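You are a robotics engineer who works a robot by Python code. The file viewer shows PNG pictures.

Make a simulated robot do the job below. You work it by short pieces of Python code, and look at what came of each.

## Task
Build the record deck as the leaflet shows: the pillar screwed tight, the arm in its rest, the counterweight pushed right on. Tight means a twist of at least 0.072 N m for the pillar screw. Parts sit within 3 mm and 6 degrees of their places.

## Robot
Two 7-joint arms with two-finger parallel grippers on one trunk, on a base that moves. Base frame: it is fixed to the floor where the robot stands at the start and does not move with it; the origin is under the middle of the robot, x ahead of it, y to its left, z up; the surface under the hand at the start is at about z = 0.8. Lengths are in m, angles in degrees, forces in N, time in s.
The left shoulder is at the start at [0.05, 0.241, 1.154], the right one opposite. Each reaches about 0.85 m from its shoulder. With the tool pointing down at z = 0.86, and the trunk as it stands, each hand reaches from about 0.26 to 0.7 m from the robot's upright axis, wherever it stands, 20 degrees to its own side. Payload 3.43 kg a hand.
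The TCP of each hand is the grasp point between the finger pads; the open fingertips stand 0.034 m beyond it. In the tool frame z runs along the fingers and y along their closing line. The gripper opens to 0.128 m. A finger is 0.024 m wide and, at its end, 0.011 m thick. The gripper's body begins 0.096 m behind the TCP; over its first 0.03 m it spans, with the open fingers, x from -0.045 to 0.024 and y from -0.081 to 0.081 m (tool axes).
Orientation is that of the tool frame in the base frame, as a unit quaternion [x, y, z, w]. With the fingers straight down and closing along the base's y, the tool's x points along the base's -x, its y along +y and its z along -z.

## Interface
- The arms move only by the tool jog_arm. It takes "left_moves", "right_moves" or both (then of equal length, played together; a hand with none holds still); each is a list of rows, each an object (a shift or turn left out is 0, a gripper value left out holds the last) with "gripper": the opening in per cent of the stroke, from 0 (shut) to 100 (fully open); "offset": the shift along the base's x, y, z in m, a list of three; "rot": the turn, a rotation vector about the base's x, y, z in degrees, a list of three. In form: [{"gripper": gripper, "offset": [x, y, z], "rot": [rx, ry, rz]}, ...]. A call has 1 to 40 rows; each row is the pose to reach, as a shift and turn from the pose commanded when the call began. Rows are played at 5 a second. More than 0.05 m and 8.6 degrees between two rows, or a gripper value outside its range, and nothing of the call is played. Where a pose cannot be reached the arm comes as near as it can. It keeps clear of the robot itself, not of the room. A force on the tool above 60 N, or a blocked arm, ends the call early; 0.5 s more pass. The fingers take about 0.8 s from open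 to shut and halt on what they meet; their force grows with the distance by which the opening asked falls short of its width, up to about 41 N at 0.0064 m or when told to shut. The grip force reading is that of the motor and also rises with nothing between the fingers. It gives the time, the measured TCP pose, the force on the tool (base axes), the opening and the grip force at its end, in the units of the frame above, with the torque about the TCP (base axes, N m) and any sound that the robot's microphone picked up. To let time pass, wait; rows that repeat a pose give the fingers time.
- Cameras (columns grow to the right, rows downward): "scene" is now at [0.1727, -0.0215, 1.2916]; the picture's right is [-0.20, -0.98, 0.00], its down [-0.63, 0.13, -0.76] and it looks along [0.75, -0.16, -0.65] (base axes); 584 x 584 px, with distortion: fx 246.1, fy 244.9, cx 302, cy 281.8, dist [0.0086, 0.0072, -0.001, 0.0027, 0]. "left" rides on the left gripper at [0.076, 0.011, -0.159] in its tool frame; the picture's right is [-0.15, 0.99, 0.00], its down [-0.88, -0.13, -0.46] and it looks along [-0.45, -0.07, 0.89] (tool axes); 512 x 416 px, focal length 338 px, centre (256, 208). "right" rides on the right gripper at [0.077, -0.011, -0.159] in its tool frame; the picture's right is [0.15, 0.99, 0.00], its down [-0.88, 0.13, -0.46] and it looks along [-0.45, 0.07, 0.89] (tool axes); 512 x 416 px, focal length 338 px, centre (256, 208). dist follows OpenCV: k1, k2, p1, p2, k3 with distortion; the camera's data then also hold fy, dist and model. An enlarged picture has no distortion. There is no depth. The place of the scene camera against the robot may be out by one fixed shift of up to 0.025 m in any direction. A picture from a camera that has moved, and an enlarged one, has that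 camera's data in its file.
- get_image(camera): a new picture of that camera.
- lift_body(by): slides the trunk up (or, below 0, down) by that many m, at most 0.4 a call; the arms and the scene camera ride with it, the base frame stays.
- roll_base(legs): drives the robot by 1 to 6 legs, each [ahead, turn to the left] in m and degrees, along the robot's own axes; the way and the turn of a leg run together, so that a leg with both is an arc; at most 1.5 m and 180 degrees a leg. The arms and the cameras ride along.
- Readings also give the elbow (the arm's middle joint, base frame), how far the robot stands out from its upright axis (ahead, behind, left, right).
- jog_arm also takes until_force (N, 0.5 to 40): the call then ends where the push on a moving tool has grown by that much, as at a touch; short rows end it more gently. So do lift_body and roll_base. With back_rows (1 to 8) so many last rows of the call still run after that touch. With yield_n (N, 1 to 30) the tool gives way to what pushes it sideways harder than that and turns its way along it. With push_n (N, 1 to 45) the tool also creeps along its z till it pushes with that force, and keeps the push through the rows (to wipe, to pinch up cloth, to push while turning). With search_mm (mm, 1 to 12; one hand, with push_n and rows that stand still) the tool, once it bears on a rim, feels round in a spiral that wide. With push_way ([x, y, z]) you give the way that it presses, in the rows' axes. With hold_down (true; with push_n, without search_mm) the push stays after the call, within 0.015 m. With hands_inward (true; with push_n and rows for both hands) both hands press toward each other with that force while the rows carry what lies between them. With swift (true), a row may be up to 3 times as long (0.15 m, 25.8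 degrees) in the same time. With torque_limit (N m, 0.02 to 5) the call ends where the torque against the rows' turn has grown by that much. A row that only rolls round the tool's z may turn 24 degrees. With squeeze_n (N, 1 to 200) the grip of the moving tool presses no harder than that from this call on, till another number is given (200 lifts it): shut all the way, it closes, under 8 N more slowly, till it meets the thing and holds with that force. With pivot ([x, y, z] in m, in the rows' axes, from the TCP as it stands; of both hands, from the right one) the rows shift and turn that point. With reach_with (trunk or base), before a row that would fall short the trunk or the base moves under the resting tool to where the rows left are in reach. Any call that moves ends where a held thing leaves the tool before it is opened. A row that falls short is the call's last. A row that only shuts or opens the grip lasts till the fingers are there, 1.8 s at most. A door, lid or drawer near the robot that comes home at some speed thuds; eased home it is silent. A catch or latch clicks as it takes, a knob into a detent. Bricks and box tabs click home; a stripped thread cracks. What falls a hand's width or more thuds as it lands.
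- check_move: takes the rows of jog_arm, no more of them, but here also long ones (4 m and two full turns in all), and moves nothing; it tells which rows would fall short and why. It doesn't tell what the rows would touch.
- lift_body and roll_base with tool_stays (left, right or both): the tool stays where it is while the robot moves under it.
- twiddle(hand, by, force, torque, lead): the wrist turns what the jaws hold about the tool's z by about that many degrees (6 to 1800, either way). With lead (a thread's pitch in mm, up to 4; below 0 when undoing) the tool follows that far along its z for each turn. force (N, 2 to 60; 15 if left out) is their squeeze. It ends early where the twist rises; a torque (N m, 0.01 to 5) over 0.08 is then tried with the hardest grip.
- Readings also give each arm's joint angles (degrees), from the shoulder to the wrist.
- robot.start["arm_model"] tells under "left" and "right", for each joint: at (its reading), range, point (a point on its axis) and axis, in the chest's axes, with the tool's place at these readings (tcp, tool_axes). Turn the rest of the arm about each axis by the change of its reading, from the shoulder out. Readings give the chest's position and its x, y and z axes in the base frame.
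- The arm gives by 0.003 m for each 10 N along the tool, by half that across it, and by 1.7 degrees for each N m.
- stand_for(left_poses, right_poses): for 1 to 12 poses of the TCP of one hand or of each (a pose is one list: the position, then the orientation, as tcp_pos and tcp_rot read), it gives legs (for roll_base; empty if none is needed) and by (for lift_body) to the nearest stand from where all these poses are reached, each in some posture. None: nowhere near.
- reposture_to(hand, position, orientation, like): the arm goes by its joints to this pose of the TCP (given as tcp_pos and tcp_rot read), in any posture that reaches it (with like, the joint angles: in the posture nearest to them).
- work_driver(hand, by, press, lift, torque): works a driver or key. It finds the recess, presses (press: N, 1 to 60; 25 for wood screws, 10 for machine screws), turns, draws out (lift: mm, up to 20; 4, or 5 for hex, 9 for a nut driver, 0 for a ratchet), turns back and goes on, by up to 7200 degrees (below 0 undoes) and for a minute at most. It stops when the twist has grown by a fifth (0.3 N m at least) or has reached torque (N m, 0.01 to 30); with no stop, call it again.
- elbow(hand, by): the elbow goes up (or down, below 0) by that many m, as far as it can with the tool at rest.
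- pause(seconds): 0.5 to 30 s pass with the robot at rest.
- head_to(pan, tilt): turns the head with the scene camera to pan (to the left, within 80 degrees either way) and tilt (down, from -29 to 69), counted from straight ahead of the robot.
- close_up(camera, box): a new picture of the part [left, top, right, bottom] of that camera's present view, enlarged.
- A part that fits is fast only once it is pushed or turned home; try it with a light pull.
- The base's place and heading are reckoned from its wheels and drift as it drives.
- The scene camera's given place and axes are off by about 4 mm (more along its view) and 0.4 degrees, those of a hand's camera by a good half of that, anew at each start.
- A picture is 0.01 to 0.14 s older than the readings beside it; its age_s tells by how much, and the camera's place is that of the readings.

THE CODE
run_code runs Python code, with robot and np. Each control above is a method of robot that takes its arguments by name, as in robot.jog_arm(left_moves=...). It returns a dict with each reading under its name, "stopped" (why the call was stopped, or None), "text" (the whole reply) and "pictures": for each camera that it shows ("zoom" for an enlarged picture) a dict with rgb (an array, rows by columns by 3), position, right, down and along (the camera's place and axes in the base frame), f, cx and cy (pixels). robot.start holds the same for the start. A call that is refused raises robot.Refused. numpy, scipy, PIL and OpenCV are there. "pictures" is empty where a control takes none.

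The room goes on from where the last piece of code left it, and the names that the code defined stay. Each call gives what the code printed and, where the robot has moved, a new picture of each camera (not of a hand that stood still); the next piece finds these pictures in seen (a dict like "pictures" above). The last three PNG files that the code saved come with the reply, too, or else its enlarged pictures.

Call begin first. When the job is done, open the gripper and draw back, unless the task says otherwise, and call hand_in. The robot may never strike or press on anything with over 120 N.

Request:
begin()

```text
The code runs in /workdir/runs/start0.
time_s: 0.0
left_tcp_pos: [0.3394, 0.1538, 1.1615]
left_tcp_rot: [0.0, 1.0, 0.0, 0.001]
left_force: [0.3, 0.1, 0.2]
left_torque: [0.0, 0.0, 0.02]
left_grip_width: 0.128
left_gripper_force: 0.1
left_joint angles: [128.9, 40.2, -88.4, 108.7, 127.6, -104.5, 73.8]
left_elbow: [0.2424, 0.4257, 1.31]
right_tcp_pos: [0.3318, -0.1716, 1.0869]
right_tcp_rot: [0.0, 1.0, -0.001, 0.0]
right_force: [-0.5, -1.1, 0.4]
right_torque: [-0.01, 0.01, 0.01]
right_grip_width: 0.1278
right_gripper_force: 0.1
right_joint angles: [95.8, 42.1, -61.0, 120.9, -67.7, 115.2, -95.0]
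right_elbow: [0.2903, -0.4346, 1.1896]
trunk travel left (down, up): [-0.325, 0.076]
robot x, y, heading: [0.0022, -0.0009, -0.2]
stands out: [0.384, 0.28, 0.485, 0.506]
chest position: [-0.001, -0.0003, 1.1544]
chest axes: [[1.0, 0.0, 0.0], [0.0, 1.0, 0.0], [0.0, 0.0, 1.0]]
head pan, tilt: [-11.8, 40.2]
at 0 s; pictures: scene, right, left
```

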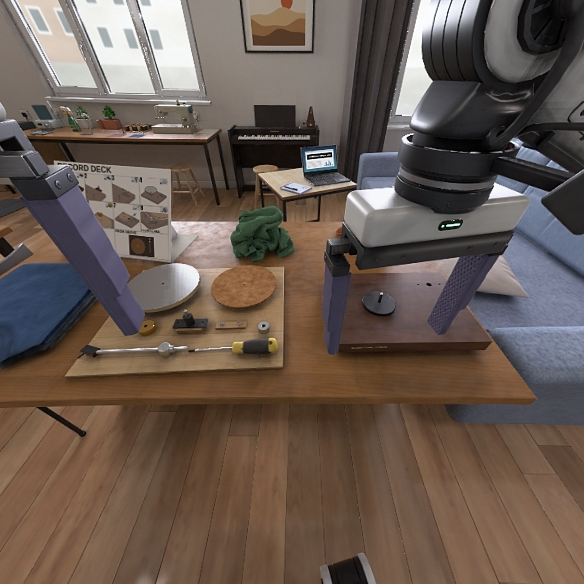

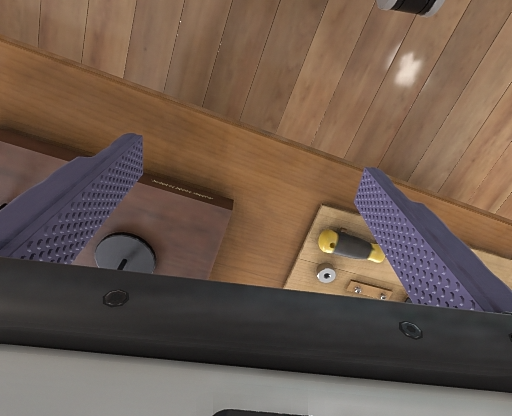

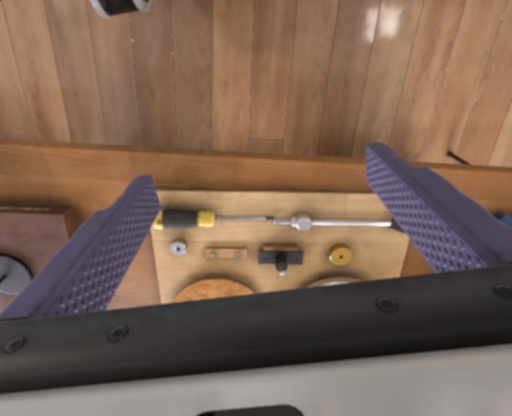

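```python
from PIL import Image
def sv(p,name):
    Image.fromarray(np.asarray(p['rgb']).astype(np.uint8)).save(name)
r=robot.close_up(camera='scene',box=[50,150,190,290]); sv(r['pictures']['zoom'],'a.png'); print(r['text'])
r=robot.close_up(camera='scene',box=[60,230,300,400]); sv(r['pictures']['zoom'],'b.png')
r=robot.close_up(camera='scene',box=[330,230,510,380]); sv(r['pictures']['zoom'],'c.png')
print(robot.start['arm_model'])
print(robot.start.keys())
print({k:v for k,v in robot.start['pictures']['scene'].items() if k!='rgb'})
```

```text
4.17 times; it has an f, cx and cy of its own
{'left': {'at': [128.88, 40.24, -88.43, 108.67, 127.59, -104.51, 73.84], 'range': [[-66.0, 170.0], [-23.0, 147.0], [-147.0, 147.0], [2.0, 144.0], [-164.0, 164.0], [-115.0, 115.0], [-172.0, 172.0]], 'point': [[0.05, 0.1768, 0.0], [0.05, 0.2412, 0.0], [0.1053, 0.3012, 0.0446], [0.2439, 0.4261, 0.1571], [0.2842, 0.3442, 0.193], [0.3392, 0.1546, 0.2441], [0.3392, 0.1546, 0.1891]], 'axis': [[0.0, -1.0, 0.0], [-0.6277, 0.0, 0.7785], [-0.5943, -0.6459, -0.4792], [0.6413, -0.021, -0.767], [-0.2696, 0.9297, -0.2508], [-0.9604, -0.2785, 0.0], [-0.0001, 0.0002, 1.0]], 'slides': [False, False, False, False, False, False, False], 'tcp': [0.3392, 0.1545, 0.0081], 'tool_axes': [[-1.0, -0.0002, -0.0001], [-0.0002, 1.0, -0.0002], [0.0001, -0.0002, -1.0]]}, 'right': {'at': [95.82, 42.14, -61.05, 120.95, -67.72, 115.16, -95.03], 'range': [[-66.0, 170.0], [-23.0, 147.0], [-147.0, 147.0], [2.0, 144.0], [-164.0, 164.0], [-115.0, 115.0], [-172.0, 172.0]], 'point': [[0.05, -0.1767, 0.0], [0.05, -0.2411, 0.0], [0.1186, -0.3036, 0.007], [0.2894, -0.4362, 0.0341], [0.3152, -0.3545, 0.0818], [0.3314, -0.1706, 0.1686], [0.3314, -0.1705, 0.1136]], 'axis': [[0.0, -1.0, 0.0], [0.1014, 0.0, -0.9948], [0.7377, -0.671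, 0.0752], [-0.4119, -0.3589, 0.8376], [0.0795, 0.9015, 0.4254], [-0.9961, 0.0877, 0.0003], [-0.0003, 0.0003, -1.0]], 'slides': [False, False, False, False, False, False, False], 'tcp': [0.3313, -0.1705, -0.0674], 'tool_axes': [[-1.0, 0.0, 0.0003], [0.0, 1.0, 0.0003], [-0.0003, 0.0003, -1.0]]}}
dict_keys(['stopped', 'text', 'time_s', 'left_tcp_pos', 'left_tcp_rot', 'left_force', 'left_torque', 'left_grip_width', 'left_gripper_force', 'left_joint angles', 'left_elbow', 'right_tcp_pos', 'right_tcp_rot', 'right_force', 'right_torque', 'right_grip_width', 'right_gripper_force', 'right_joint angles', 'right_elbow', 'trunk travel left (down, up)', 'robot x, y, heading', 'stands out', 'chest position', 'chest axes', 'head pan, tilt', 'pictures', 'arm_model'])
{'position': array([ 0.1727, -0.0215,  1.2916]), 'right': array([-0.2049, -0.9788,  0.    ]), 'down': array([-0.6315,  0.1322, -0.764 ]), 'along': array([ 0.7478, -0.1566, -0.6452]), 'f': 246.1, 'cx': 302.0, 'cy': 281.8, 'fy': 244.9, 'dist': array([ 0.0086,  0.0072, -0.001 ,  0.0027,  0.    ]), 'model': 'radial', 'age_s': 0.091}
at 0 s; pictures: a.png, b.png, c.png
```

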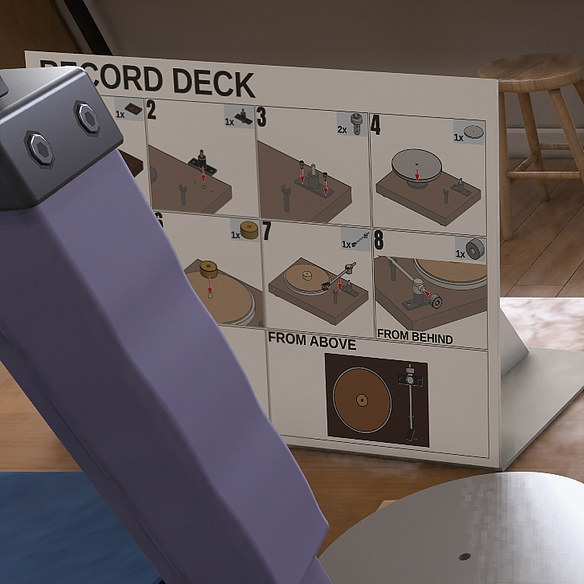

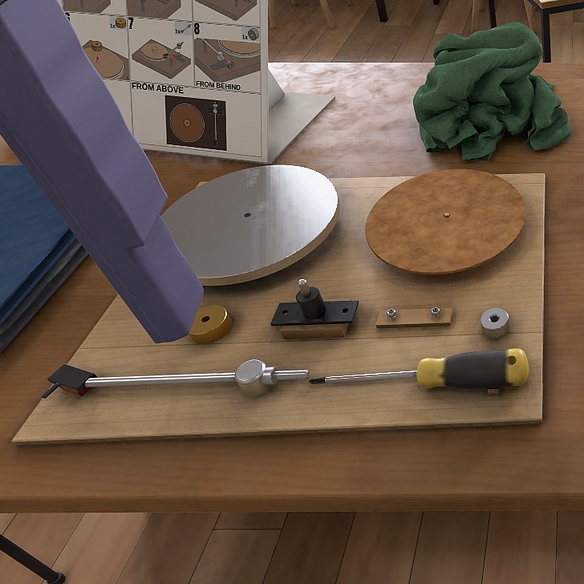

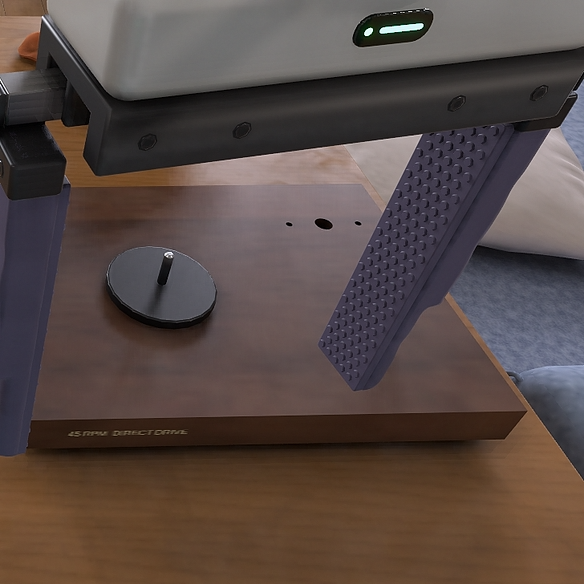

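```python
from scipy.spatial.transform import Rotation as R
import cv2, time
S={'r':robot.start}
def upd(r):
    if 'left_tcp_pos' in r: S['r']=r
    return r
def pos(h): return np.array(S['r'][h+'_tcp_pos'])
def rot(h): return R.from_quat(S['r'][h+'_tcp_rot'])
def brief(r,h=None):
    for hh in ([h] if h else ['left','right']):
        print(hh,'pos',r.get(hh+'_tcp_pos'),'rot',r.get(hh+'_tcp_rot'),'F',r.get(hh+'_force'),'T',r.get(hh+'_torque'),'w',r.get(hh+'_grip_width'),'gf',r.get(hh+'_gripper_force'))
    print('stopped',r.get('stopped'),'t',r.get('time_s'))
n=5
L=[{'offset':[-0.06*i/n,0.2*i/n,0.0]} for i in range(1,n+1)]
Rr=[{'offset':[-0.08*i/n,-0.2*i/n,0.06*i/n]} for i in range(1,n+1)]
print(robot.check_move(left_moves=L,right_moves=Rr)['text'])
r=upd(robot.jog_arm(left_moves=L,right_moves=Rr)); print(r['text'])
```

```text
right hand would fall short: row 5 (row 5: joint 1, 6 at its end (1 is at the shoulder); short by 0.025 m and 0.0 degrees; another posture of the arm reaches the last pose; with reach_with the robot looks for a place from which the rows are in reach)
time_s: 2.0
left_tcp_pos: [0.2816, 0.354, 1.1622]
left_tcp_rot: [0.0, 1.0, -0.002, 0.0]
left_force: [0.6, 0.1, -1.1]
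left_torque: [0.01, 0.02, 0.01]
left_grip_width: 0.128
left_gripper_force: 0.1
left_joint angles: [168.1, 72.6, -126.5, 116.3, 127.0, -115.5, 45.2]
left_elbow: [0.0821, 0.5336, 1.2555]
right_tcp_pos: [0.2602, -0.347, 1.1404]
right_tcp_rot: [0.0, 1.0, -0.001, 0.0]
right_force: [-0.1, -0.1, -0.4]
right_torque: [0.02, -0.02, 0.01]
right_grip_width: 0.1278
right_gripper_force: 0.1
right_joint angles: [167.5, 76.9, -124.2, 123.4, -52.3, 115.7, -129.8]
right_elbow: [0.078, -0.5376, 1.2333]
right hand out of reach, approached as far as the arm can: row 5 (row 5: joint 1, 6 at its end (1 is at the shoulder); short by 0.025 m and 0.0 degrees)
left joints allow a turn about the tool's z of: [210.0, -120.0]
right joints allow a turn about the tool's z of: [300.0, -40.0]
trunk travel left (down, up): [-0.325, 0.076]
robot x, y, heading: [0.0022, -0.0009, -0.2]
stands out: [0.331, 0.28, 0.601, 0.607]
chest position: [-0.001, -0.0003, 1.1542]
chest axes: [[1.0, 0.0, 0.0], [0.0, 1.0, 0.0], [0.0, 0.0, 1.0]]
head pan, tilt: [-11.8, 40.2]
at 2 s; pictures: scene, right, left
```

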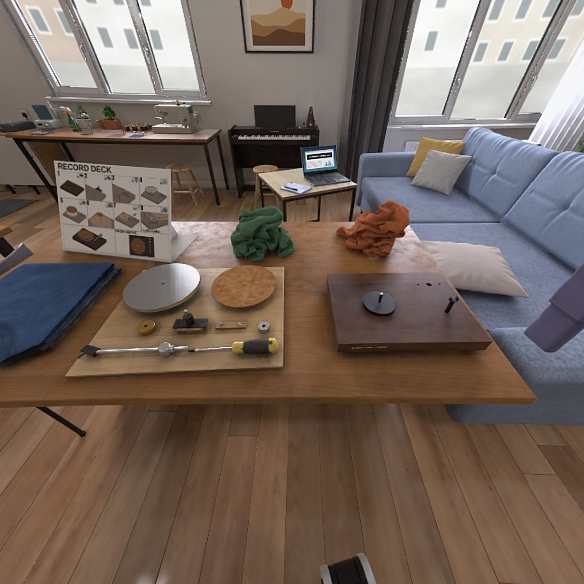

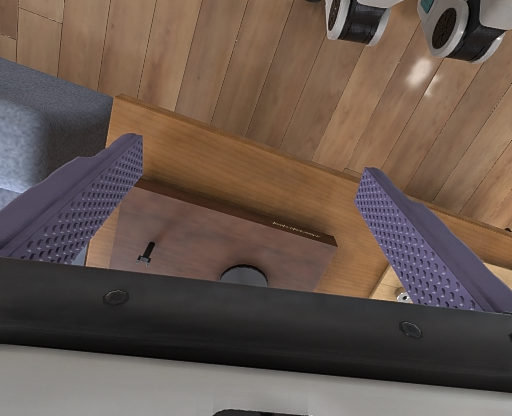

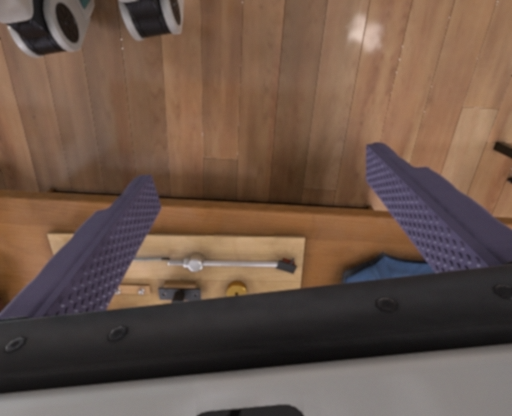

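```python
def zoom(cam,box,name=None):
    r=robot.close_up(camera=cam,box=[int(round(b)) for b in box]); p=r['pictures']['zoom']
    if name: sv(p,name)
    return p
zoom('scene',[52,155,177,265],'a.png')
zoom('scene',[56,170,116,230],'b.png')
zoom('scene',[110,172,172,234],'c.png')
```

```text
at 2 s; pictures: a.png, b.png, c.png
```

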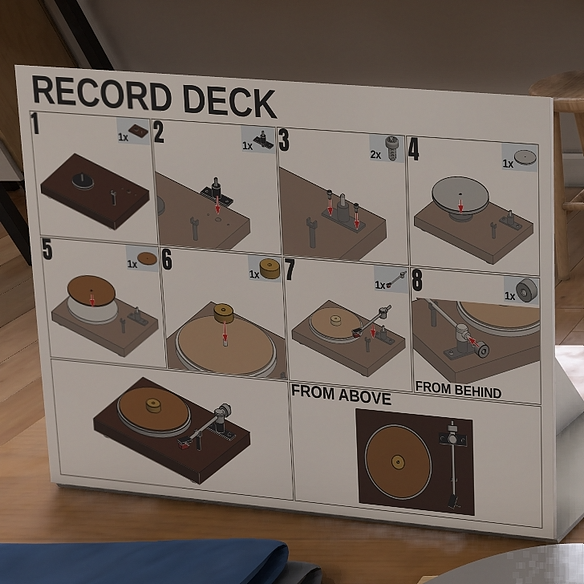

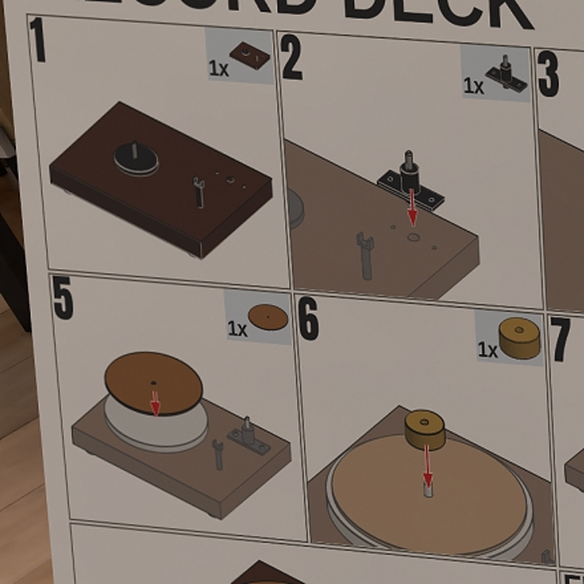

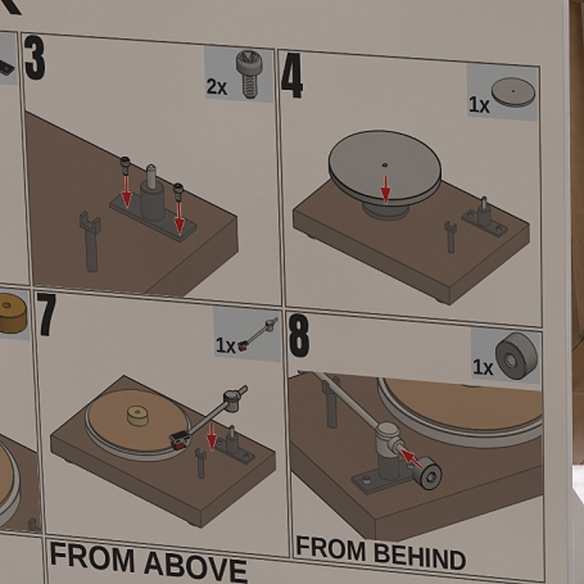

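```python
zoom('scene',[64,222,164,262+10],'a.png')
zoom('scene',[130,295,210,375],'b.png')
zoom('scene',[205,295,285,375],'c.png')
```

```text
at 2 s; pictures: a.png, b.png, c.png
```

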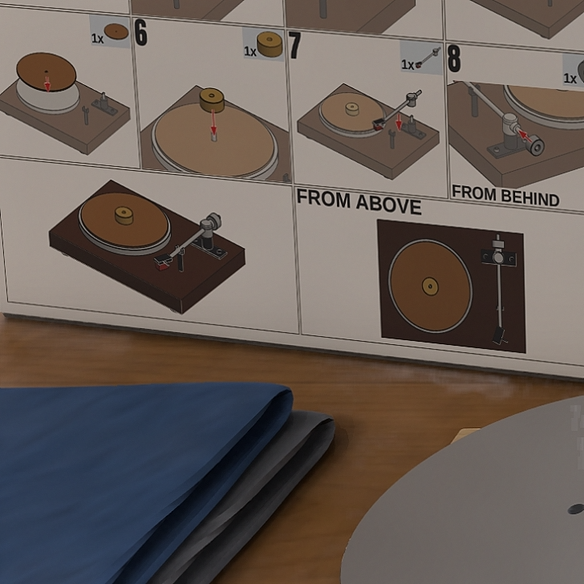

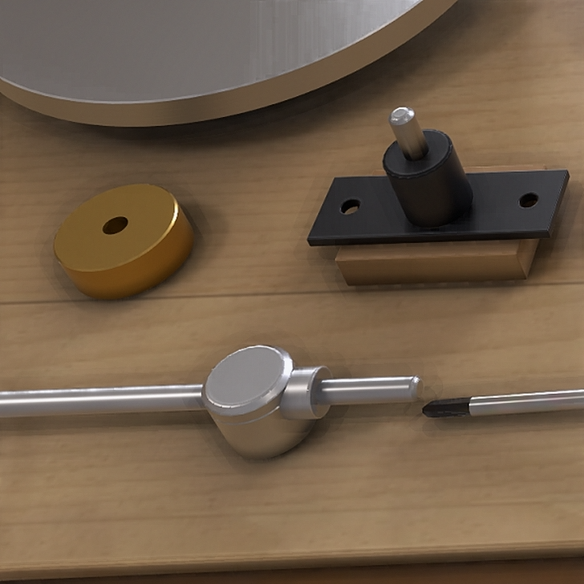

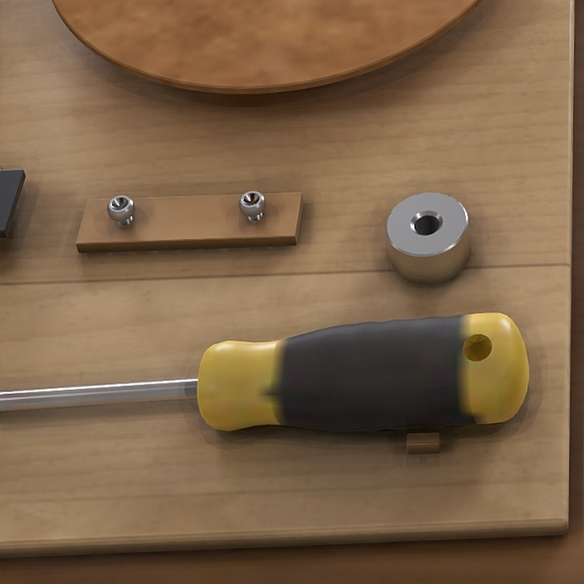

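```python
zoom('scene',[405,262,475,332],'a.png')
zoom('scene',[65,310,145,390],'b.png')
zoom('scene',[115,235,285,335],'c.png')
```

```text
at 2 s; pictures: a.png, b.png, c.png
```

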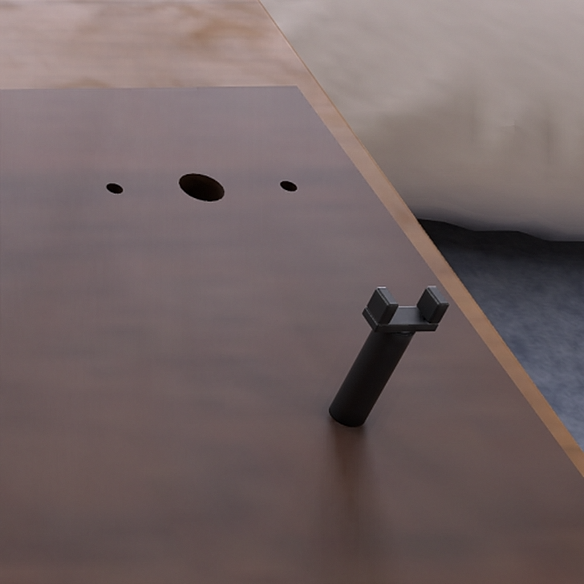

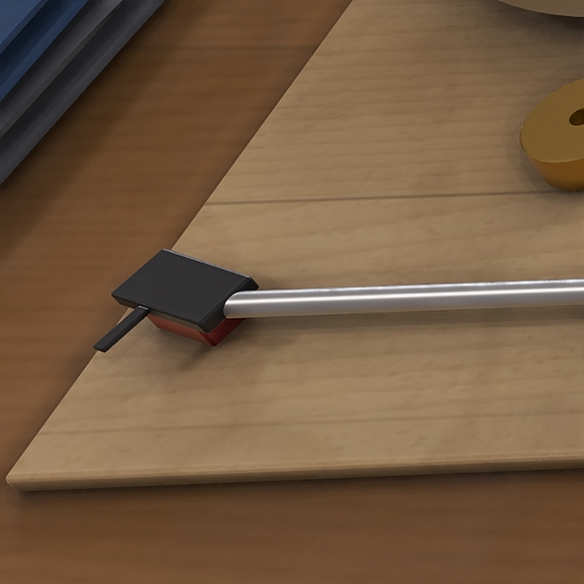

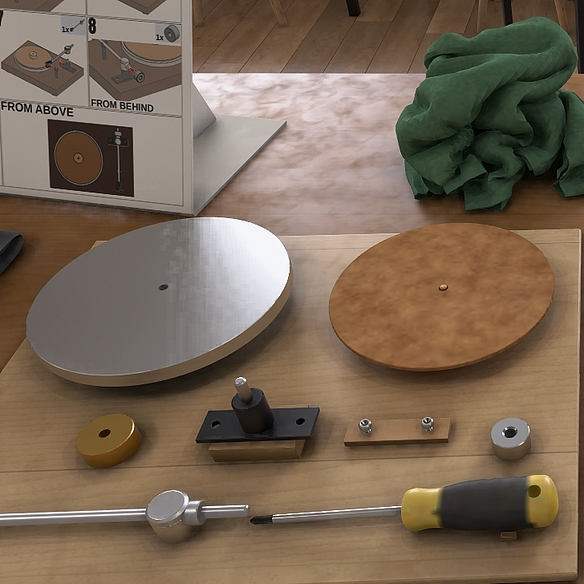

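```python
def ray(p,u,v):
    fy=p.get('fy',p['f'])
    if p.get('dist') is not None and np.any(np.array(p['dist'])!=0):
        K=np.array([[p['f'],0,p['cx']],[0,fy,p['cy']],[0,0,1.]])
        x,y=cv2.undistortPoints(np.array([[[u,v]]],float),K,np.array(p['dist'],float))[0,0]
    else:
        x=(u-p['cx'])/p['f']; y=(v-p['cy'])/fy
    d=np.array(p['along'])+x*np.array(p['right'])+y*np.array(p['down'])
    return np.array(p['position'],float),d/np.linalg.norm(d)
def atz(p,u,v,z):
    o,d=ray(p,u,v); return o+d*(z-o[2])/d[2]
def proj(p,X):
    X=np.atleast_2d(np.array(X,float))-np.array(p['position'])
    c=np.stack([X@np.array(p['right']),X@np.array(p['down']),X@np.array(p['along'])],1)
    fy=p.get('fy',p['f'])
    K=np.array([[p['f'],0,p['cx']],[0,fy,p['cy']],[0,0,1.]])
    d=np.array(p['dist'],float) if p.get('dist') is not None else np.zeros(5)
    uv=cv2.projectPoints(c,np.zeros(3),np.zeros(3),K,d)[0][:,0]
    return uv[0] if len(uv)==1 else uv
def tri(obs):
    A=np.zeros((3,3));b=np.zeros(3);rs=[]
    for p,u,v in obs:
        o,d=ray(p,u,v);M=np.eye(3)-np.outer(d,d);A+=M;b+=M@o;rs.append((o,M))
    X=np.linalg.solve(A,b)
    return X,[round(float(np.linalg.norm(M@(X-o)))*1000,2) for o,M in rs]
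np.set_printoptions(precision=4,suppress=True)
sc0=seen['scene']; l0=robot.start['pictures']['left']; r0=robot.start['pictures']['right']; l1=seen['left']; r1=seen['right']
print(tri([(sc0,263.5,326),(l0,178,249),(r0,326,275)]))
print(tri([(sc0,146,326),(l0,341,257),(l1,236,291)]))
print('tray corner',tri([(sc0,66,376),(l1,305,237)]), tri([(sc0,283,367),(l0,158,190),(r0,322,204),(l1,48,234)]))
print('plinth corner',tri([(sc0,338,345),(r0,233,211),(r1,336,246)]))
for n_,uv,z in [('platter',(162,283),.83),('mat',(244,285),.83),('pillar',(190,323),.82),('screw1',(221.6,323),.82),('screw2',(239.5,323),.82),('drv tip',(188,351),.81),('drv end',(277,345),.82),('hub',(164,347),.83),('head',(90,350),.82),('hole',(429,284.5),.84),('spindle',(379,302),.85),('rest',(446.5,311),.84),('pl FL',(338,345),.84),('pl FR',(491,341),.84),('pl BR',(440.5,272.5),.84),('pl BL',(327,274),.84),('tabFR',(536,397),.8),('tabF',(200,398),.8)]:
    print(n_,atz(sc0,*uv,z))
```

```text
(array([ 0.576 , -0.0179,  0.8172]), [8.77, 5.16, 5.31])
(array([0.6255, 0.2645, 0.8294]), [2.84, 4.39, 1.68])
tray corner (array([0.5364, 0.4047, 0.8079]), [1.04, 1.04]) (array([ 0.4678, -0.0449,  0.7959]), [4.5, 10.26, 9.16, 9.31])
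plinth corner (array([ 0.4856, -0.176 ,  0.8121]), [4.58, 6.24, 2.56])
platter [0.7849 0.2638 0.83  ]
mat [0.7277 0.032  0.83  ]
pillar [0.6204 0.1684 0.82  ]
screw1 [0.6043 0.0917 0.82  ]
screw2 [0.5953 0.0483 0.82  ]
drv tip [0.5441 0.1656 0.81  ]
drv end [ 0.5116 -0.0344  0.82  ]
hub [0.5504 0.2111 0.83  ]
head [0.5844 0.3743 0.82  ]
hole [ 0.6118 -0.4751  0.84  ]
spindle [ 0.5667 -0.3027  0.85  ]
rest [ 0.5123 -0.4576  0.84  ]
pl FL [ 0.4703 -0.1638  0.84  ]
pl FR [ 0.4134 -0.4937  0.84  ]
pl BR [ 0.6538 -0.54    0.84  ]
pl BL [ 0.716  -0.2108  0.84  ]
tabFR [ 0.3039 -0.516   0.8   ]
tabF [0.4329 0.1307 0.8   ]
at 2 s; pictures: none, as the robot has not moved
```

```python
def fitcirc(P):
    P=np.array(P)[:,:2]; A=np.c_[2*P,np.ones(len(P))]; s=np.linalg.lstsq(A,(P**2).sum(1),rcond=None)[0]
    c=s[:2]; r=np.sqrt(s[2]+c@c); return c,r,np.linalg.norm(P-c,axis=1)-r
pz=zoom('scene',[115,235,285,335])
print(fitcirc([atz(pz,u,v,.84) for u,v in [(26,325),(110,375),(230,340),(291,265),(220,217),(100,243)]]))
print(fitcirc([atz(pz,u,v,.84) for u,v in [(329,300),(420,367),(520,332),(555,278),(465,223),(370,247)]]))
r=upd(robot.head_to(pan=0,tilt=69)); print(r['text'])
p=robot.get_image(camera='scene')['pictures']['scene']; sv(p,'a.png'); scd=p
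r=upd(robot.head_to(pan=-45,tilt=55))
p=robot.get_image(camera='scene')['pictures']['scene']; sv(p,'b.png'); scr=p
r=upd(robot.head_to(pan=40,tilt=50))
```

```text
(array([0.7687, 0.2545]), np.float64(0.09908844982225351), array([-0.0005, -0.0002,  0.0003,  0.0004, -0.0011,  0.0011]))
(array([0.7218, 0.0308]), np.float64(0.0897806082930921), array([ 0.0001,  0.0008, -0.0024,  0.0022, -0.0011,  0.0003]))
time_s: 3.4
left_tcp_pos: [0.2817, 0.3537, 1.1622]
left_tcp_rot: [0.0, 1.0, 0.001, 0.0]
left_force: [0.1, -0.4, -0.1]
left_torque: [0.01, 0.01, 0.02]
left_grip_width: 0.128
left_gripper_force: 0.0
left_joint angles: [167.9, 72.4, -126.4, 116.4, 127.0, -115.5, 45.3]
left_elbow: [0.0855, 0.5324, 1.2588]
right_tcp_pos: [0.2603, -0.3469, 1.1405]
right_tcp_rot: [0.0, 1.0, -0.001, 0.0]
right_force: [-0.4, 0.1, -0.2]
right_torque: [0.01, -0.01, -0.03]
right_grip_width: 0.1278
right_gripper_force: 0.0
right_joint angles: [167.4, 76.9, -124.1, 123.4, -52.3, 115.7, -129.8]
right_elbow: [0.0822, -0.5366, 1.2389]
trunk travel left (down, up): [-0.325, 0.076]
robot x, y, heading: [0.0022, -0.0009, -0.2]
stands out: [0.331, 0.28, 0.6, 0.607]
chest position: [-0.001, -0.0003, 1.1542]
chest axes: [[1.0, 0.0, 0.0], [0.0, 1.0, 0.0], [0.0, 0.0, 1.0]]
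head pan, tilt: [0.0, 68.7]
at 7 s; pictures: scene, a.png, b.png
```

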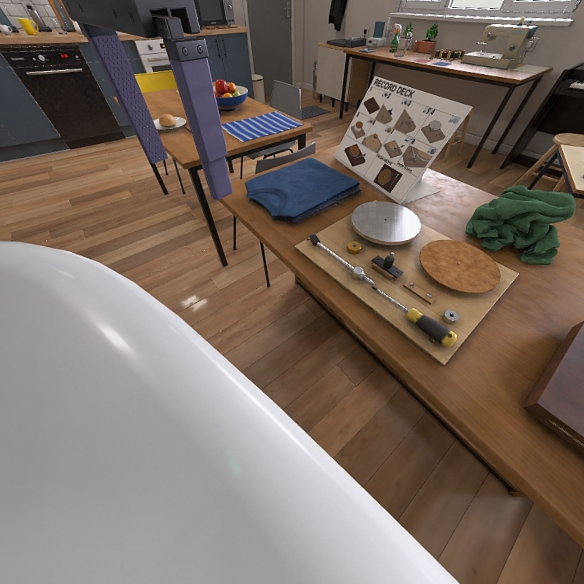

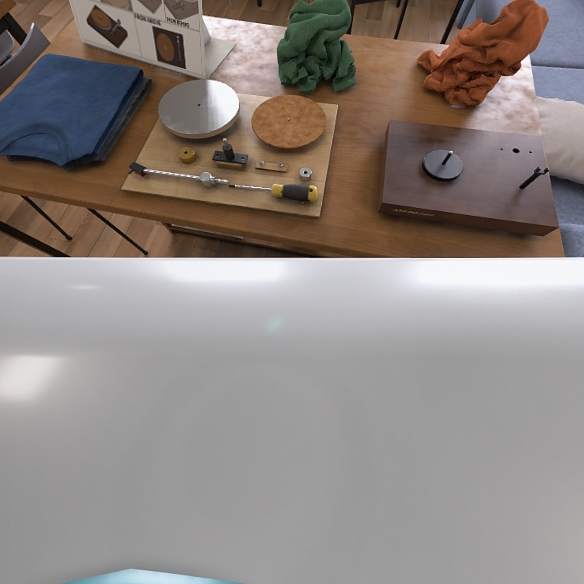

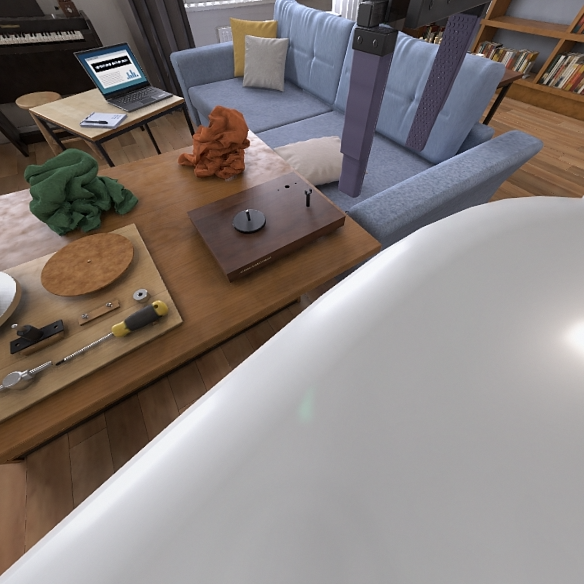

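```python
scl=seen['scene']
for p in (sc0,scd,scr,scl): print(p['position'],p['along'])
for z in (0,0.03,0.7):
    print(z,atz(scl,297,283,z),atz(scl,515,495,z),atz(scd,168,232,z),atz(scr,300,299,z),atz(l1,52,191,z),atz(l1,370,208,z))
zoom('scene',[270,230,370,330],'a.png');zoom('scene',[450,430,550,530],'b.png')
zoom('left',[20,140,220,300],'c.png')
```

```text
[ 0.1727 -0.0216  1.2914] [ 0.7479 -0.1566 -0.6451]
[ 0.1355 -0.0001  1.2481] [ 0.3633 -0.0002 -0.9317]
[ 0.1315 -0.0616  1.2663] [ 0.4042 -0.4052 -0.8201]
[0.1419 0.0602 1.2742] [ 0.4919  0.4123 -0.7668]
0 [0.9296 0.7643 0.    ] [ 0.659  -0.5683  0.    ] [0.9392 0.7918 0.    ] [ 0.675  -0.5895  0.    ] [ 0.6703 -0.5889  0.    ] [0.9509 0.7592 0.    ]
0.03 [0.911  0.7477 0.03  ] [ 0.6468 -0.5535  0.03  ] [0.9199 0.7728 0.03  ] [ 0.6622 -0.577   0.03  ] [ 0.6597 -0.5672  0.03  ] [0.934  0.7503 0.03  ]
0.7 [0.4969 0.3775 0.7   ] [ 0.3749 -0.223   0.7   ] [0.4885 0.3477 0.7   ] [ 0.3746 -0.2977  0.7   ] [ 0.4244 -0.0829  0.7   ] [0.5564 0.551  0.7   ]
at 7 s; pictures: a.png, b.png, c.png
```

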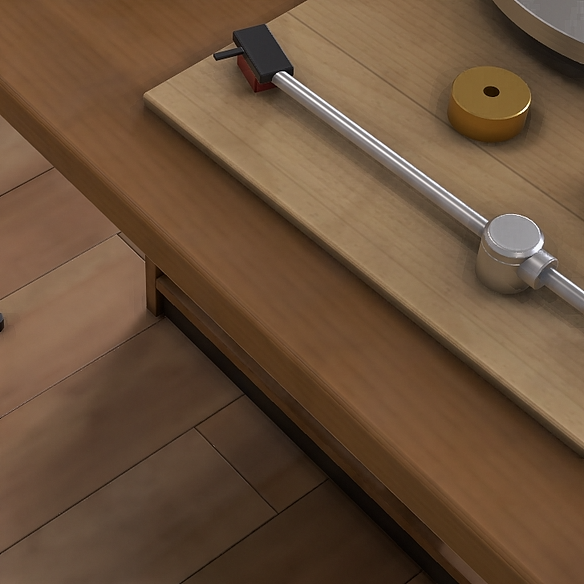

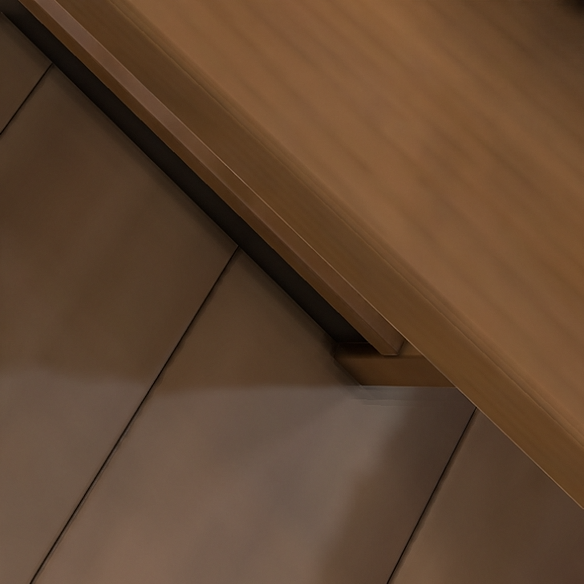

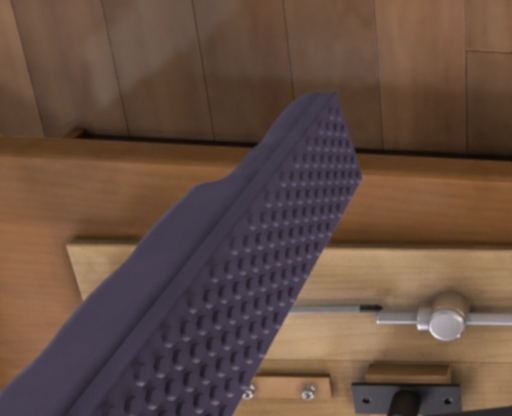

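```python
DOWN=R.from_quat([0,1,0,0])
def Rz(a): return R.from_euler('z',a,degrees=True)
def Rx(a): return R.from_euler('x',a,degrees=True)
def Ry(a): return R.from_euler('y',a,degrees=True)
def mkrows(dp,drv,n,grip=None):
    rows=[]
    for i in range(1,n+1):
        row={'offset':[float(x) for x in dp*i/n],'rot':[float(x) for x in drv*i/n]}
        if grip is not None: row['gripper']=float(grip)
        rows.append(row)
    return rows
def delta(h,p,Rt):
    dp=np.zeros(3) if p is None else np.array(p,float)-pos(h)
    drv=np.zeros(3) if Rt is None else (Rt*rot(h).inv()).as_rotvec(degrees=True)
    return dp,drv
def nrows(dp,drv,step,ang): return max(1,int(np.ceil(np.linalg.norm(dp)/step)),int(np.ceil(np.linalg.norm(drv)/ang)))
def warn(r):
    for line in r['text'].split('\n'):
        k=line.split(':')[0]
        if not (k.startswith('left_') or k.startswith('right_') or k in('time_s','trunk travel left (down, up)','robot x, y, heading','stands out','chest position','chest axes','head pan, tilt') or 'joints allow' in k): print('  >>',line)
def go(h,p=None,Rt=None,grip=None,step=0.035,ang=7,check=True,quiet=False,hold=0,**kw):
    dp,drv=delta(h,p,Rt); n=nrows(dp,drv,step,ang)
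    rows=mkrows(dp,drv,n,grip); rows+= [rows[-1]]*hold
    if check and 'reach_with' not in kw:
        t=robot.check_move(**{h+'_moves':rows})['text']
        if 'fall short' in t and 'no row' not in t: print('CHECK:',t); raise RuntimeError('short')
    r=upd(robot.jog_arm(**{h+'_moves':rows},**kw)); warn(r)
    if not quiet: brief(r,h)
    return r
def rel(h,dp=(0,0,0),drv=(0,0,0),grip=None,step=0.035,ang=7,quiet=False,hold=0,**kw):
    dp=np.array(dp,float);drv=np.array(drv,float); n=nrows(dp,drv,step,ang)
    rows=mkrows(dp,drv,n,grip); rows+=[rows[-1]]*hold
    r=upd(robot.jog_arm(**{h+'_moves':rows},**kw)); warn(r)
    if not quiet: brief(r,h)
    return r
def img(cam,name=None):
    p=robot.get_image(camera=cam)['pictures'][cam]
    if name: sv(p,name)
    return p
print(robot.check_move(left_moves=[{'offset':[0.1,0,0]}])['text'])
go('left',[0.38,0.38,1.12],None,check=False)
go('left',None,Rz(-120)*DOWN,check=False)
upd(robot.head_to(pan=-11,tilt=40));
```

```text
every row is in reach
left pos [0.3762, 0.3809, 1.1179] rot [0.0, 1.0, -0.001, -0.002] F [1.1, 0.2, -0.9] T [0.03, 0.02, 0.01] w 0.128 gf 0.1
stopped None t 8.1
left pos [0.3787, 0.3812, 1.1202] rot [0.866, 0.5, 0.0, 0.002] F [0.6, -0.5, 0.2] T [0.04, 0.05, -0.03] w 0.128 gf 0.1
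stopped None t 12.1
at 14 s; pictures: scene, left
```

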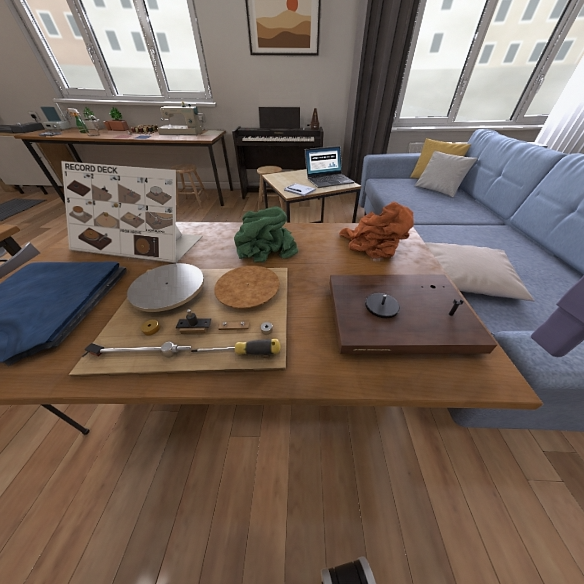

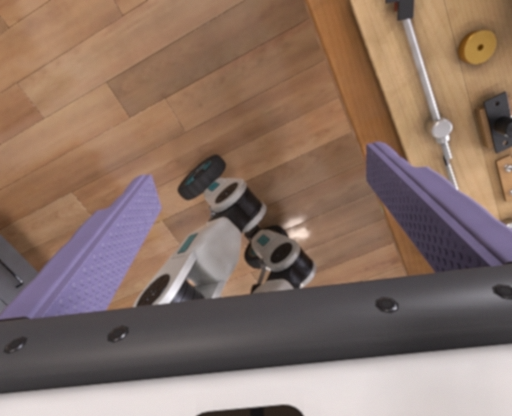

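```python
la=seen['left']
print(la['position'],la['along'])
for z in (0.0,0.1): print(atz(la,203,177,z))
Rt=Rz(-120)*Ry(-35)*DOWN
go('left',[0.36,0.34,1.12],Rt)
```

```text
[0.4255 0.4425 1.2784] [-0.2815 -0.361  -0.8891]
[-0.0598  0.168   0.    ]
[-0.0219  0.1895  0.1   ]
left pos [0.3581, 0.3394, 1.1183] rot [0.826, 0.476, -0.261, 0.152] F [-0.6, 0.2, 0.0] T [-0.04, 0.04, 0.01] w 0.128 gf 0.0
stopped None t 15.0
at 15 s; pictures: scene, left
```

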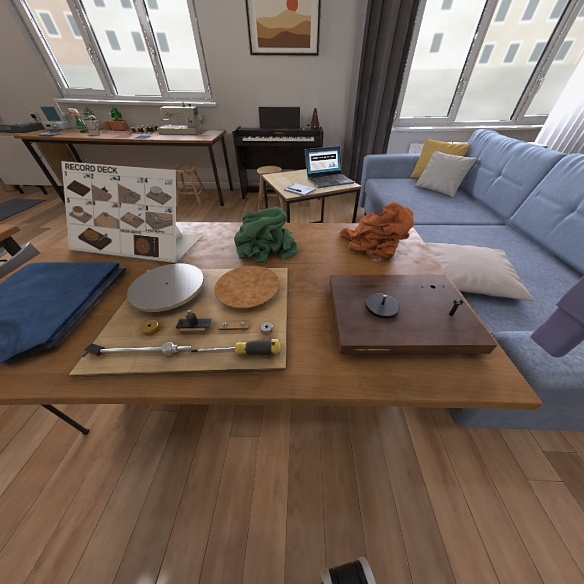

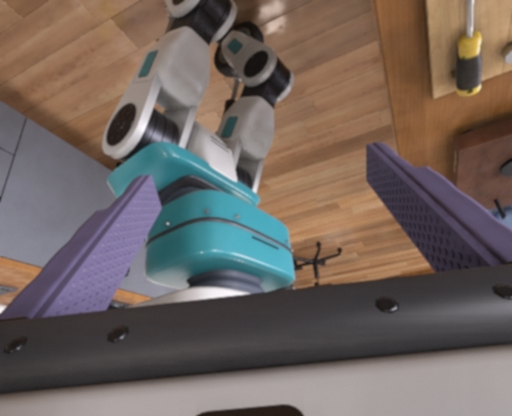

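```python
lb=seen['left']
def aty(p,u,v,y):
    o,d=ray(p,u,v); return o+d*(y-o[1])/d[1]
for uv in [(290,240),(293,275),(225,200),(258,200),(165,143)]:
    print(uv,[aty(lb,*uv,y) for y in(-0.12,-0.08,0,0.08,0.12)])
print('knee',tri([(la,237,205),(lb,208,12)]),tri([(la,288,262),(lb,268,75)]))
go('left',[0.36,0.30,1.12],DOWN)
```

```text
(290, 240) [array([ 0.1211, -0.12  ,  0.9376]), array([ 0.1431, -0.08  ,  0.9559]), array([0.1871, 0.    , 0.9924]), array([0.2312, 0.08  , 1.0288]), array([0.2532, 0.12  , 1.0471])]
(293, 275) [array([ 0.1165, -0.12  ,  1.0126]), array([ 0.1388, -0.08  ,  1.0257]), array([0.1835, 0.    , 1.052 ]), array([0.2281, 0.08  , 1.0783]), array([0.2505, 0.12  , 1.0914])]
(225, 200) [array([-0.0525, -0.12  ,  0.7696]), array([-0.0187, -0.08  ,  0.7993]), array([0.049 , 0.    , 0.8586]), array([0.1166, 0.08  , 0.918 ]), array([0.1505, 0.12  , 0.9477])]
(258, 200) [array([ 0.0504, -0.12  ,  0.8115]), array([ 0.0772, -0.08  ,  0.8383]), array([0.1309, 0.    , 0.892 ]), array([0.1845, 0.08  , 0.9456]), array([0.2114, 0.12  , 0.9725])]
(165, 143) [array([-0.3083, -0.12  ,  0.4402]), array([-0.2571, -0.08  ,  0.4923]), array([-0.1546,  0.    ,  0.5965]), array([-0.0521,  0.08  ,  0.7007]), array([-0.0008,  0.12  ,  0.7528])]
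knee (array([0.2042, 0.213 , 0.6458]), [6.41, 6.41]) (array([ 0.1689, -0.0298,  0.5558]), [5.64, 5.64])
left pos [0.3603, 0.2995, 1.1212] rot [-0.003, 1.0, 0.0, -0.001] F [0.0, -0.3, -0.4] T [0.0, -0.02, 0.01] w 0.128 gf 0.1
stopped None t 19.0
at 19 s; pictures: scene, left
```

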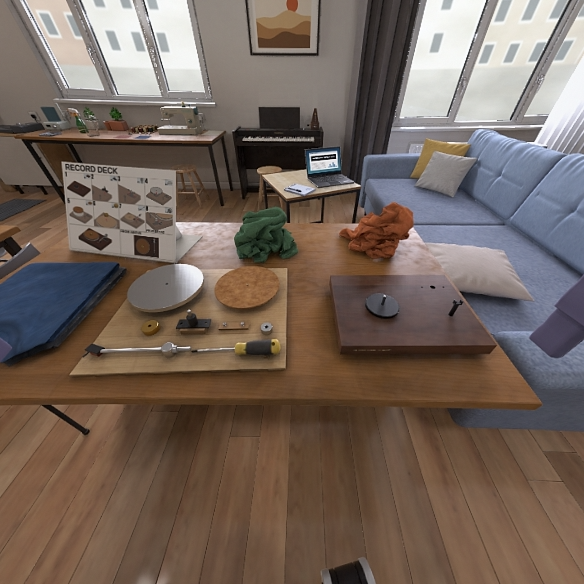

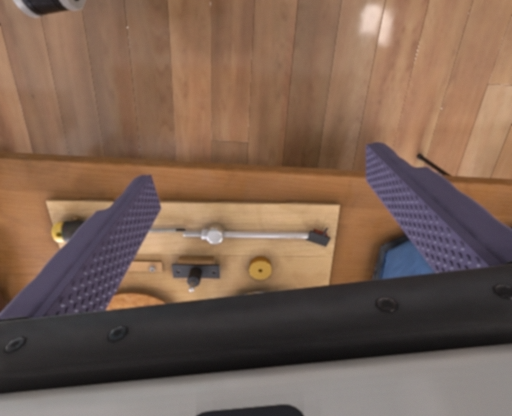

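```python
go('right',[0.36,-0.30,1.12],DOWN,check=False)
r=upd(robot.roll_base(legs=[[0,-11.1],[0.16,0]])); print(r['text'])
```

```text
right pos [0.3618, -0.3017, 1.1193] rot [0.0, 1.0, 0.0, -0.002] F [0.5, -0.8, -0.3] T [0.07, -0.02, -0.05] w 0.1278 gf 0.0
stopped None t 20.2
time_s: 22.6
left_tcp_pos: [0.5713, 0.1905, 1.1213]
left_tcp_rot: [0.099, 0.995, -0.001, -0.001]
left_force: [0.1, -0.4, -0.7]
left_torque: [-0.03, -0.02, 0.0]
left_grip_width: 0.128
left_gripper_force: 0.1
left_joint angles: [148.4, 60.2, -120.9, 111.5, 122.6, -100.6, 46.8]
left_elbow: [0.4026, 0.4293, 1.2892]
right_tcp_pos: [0.453, -0.4007, 1.1199]
right_tcp_rot: [0.099, 0.995, 0.0, 0.0]
right_force: [0.5, 0.3, -0.4]
right_torque: [-0.04, 0.01, 0.0]
right_grip_width: 0.1278
right_gripper_force: 0.0
right_joint angles: [145.2, 61.3, -117.0, 111.5, -58.7, 102.2, -132.6]
right_elbow: [0.2042, -0.5568, 1.2819]
trunk travel left (down, up): [-0.325, 0.076]
robot x, y, heading: [0.154, -0.033, -11.7]
stands out: [0.409, 0.28, 0.572, 0.575]
chest position: [0.1586, -0.0313, 1.153]
chest axes: [[0.9802, -0.1981, -0.0004], [0.1981, 0.9802, 0.0], [0.0004, -0.0001, 1.0]]
head pan, tilt: [-11.0, 39.9]
at 23 s; pictures: scene, right, left
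```

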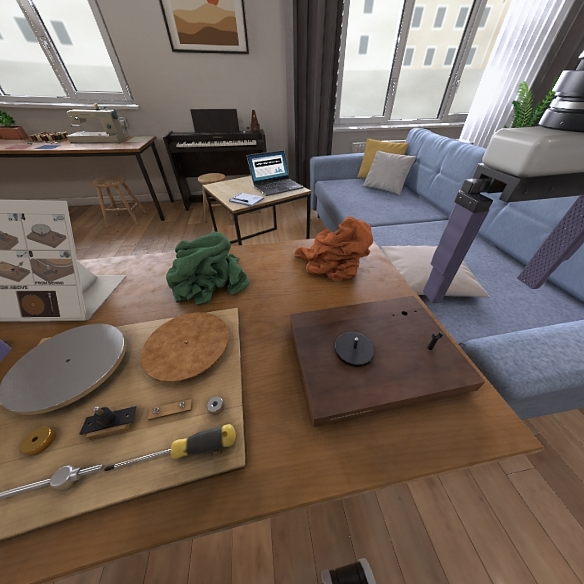

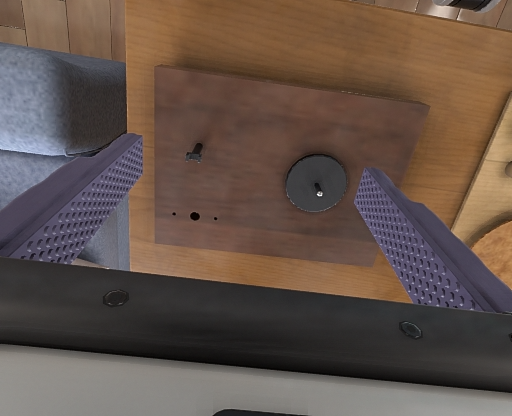

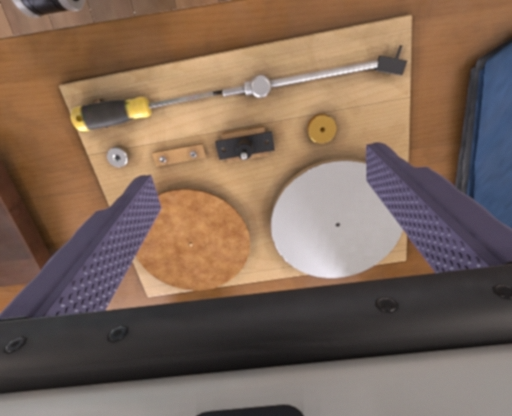

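```python
upd(robot.head_to(pan=25,tilt=30))
p=img('scene','a.png')
print(proj(p,[[1.0,0.40,0.93]]))
```

```text
[227.1621 269.4126]
at 24 s; pictures: scene, a.png
```

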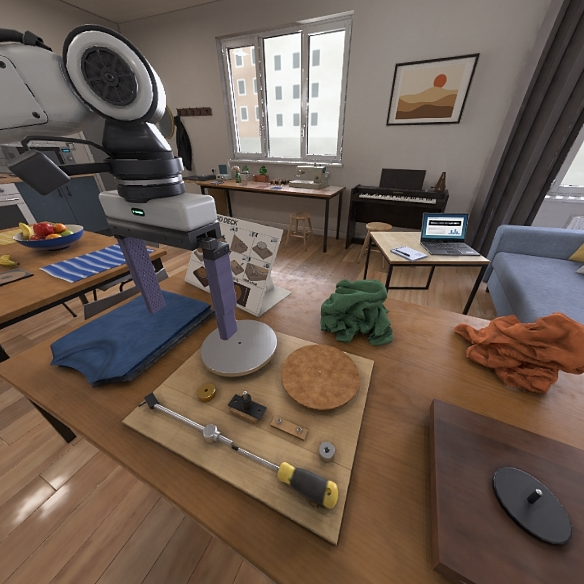

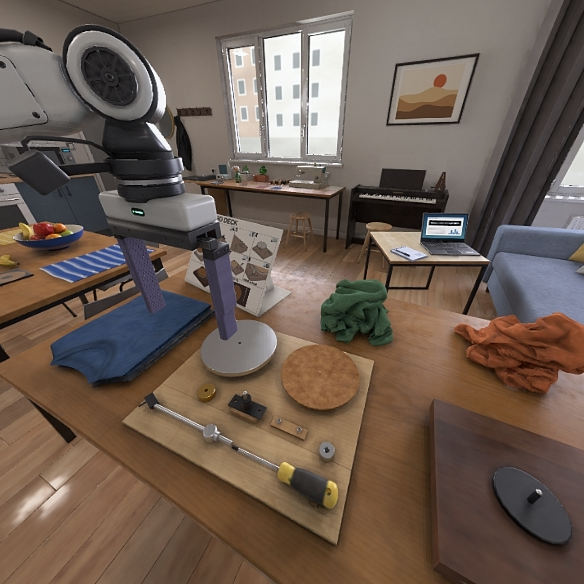

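```python
print(atz(sc0,64,251,.8),atz(sc0,170,262,.8))
go('left',[0.72,0.36,1.03],Rz(5)*Ry(-40)*DOWN)
```

```text
[1.0855 0.6631 0.8   ] [0.9379 0.2801 0.8   ]
left pos [0.7193, 0.3592, 1.0339] rot [-0.039, 0.939, 0.016, 0.342] F [0.6, 0.1, -0.5] T [-0.03, 0.01, -0.02] w 0.128 gf 0.1
stopped None t 25.9
at 26 s; pictures: scene, left
```

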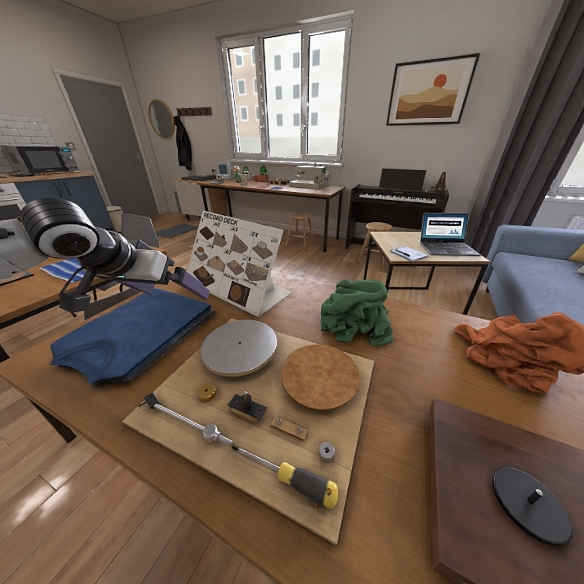

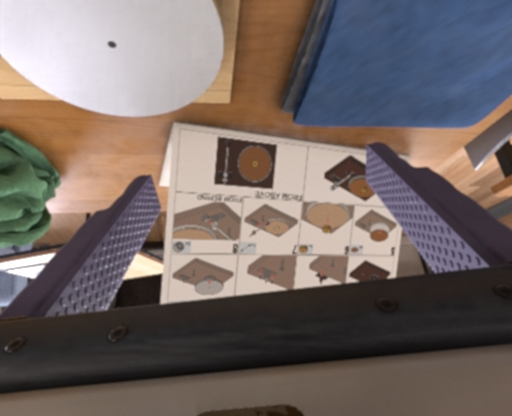

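```python
def svr(p,name): Image.fromarray(np.asarray(p['rgb'])[::-1,::-1].astype(np.uint8)).save(name)
svr(zoom('left',[205,128,290,197]),'a.png')
svr(zoom('left',[168,192,252,260]),'b.png')
svr(zoom('left',[238,192,358,290]),'c.png')
```

```text
at 26 s; pictures: a.png, b.png, c.png
```

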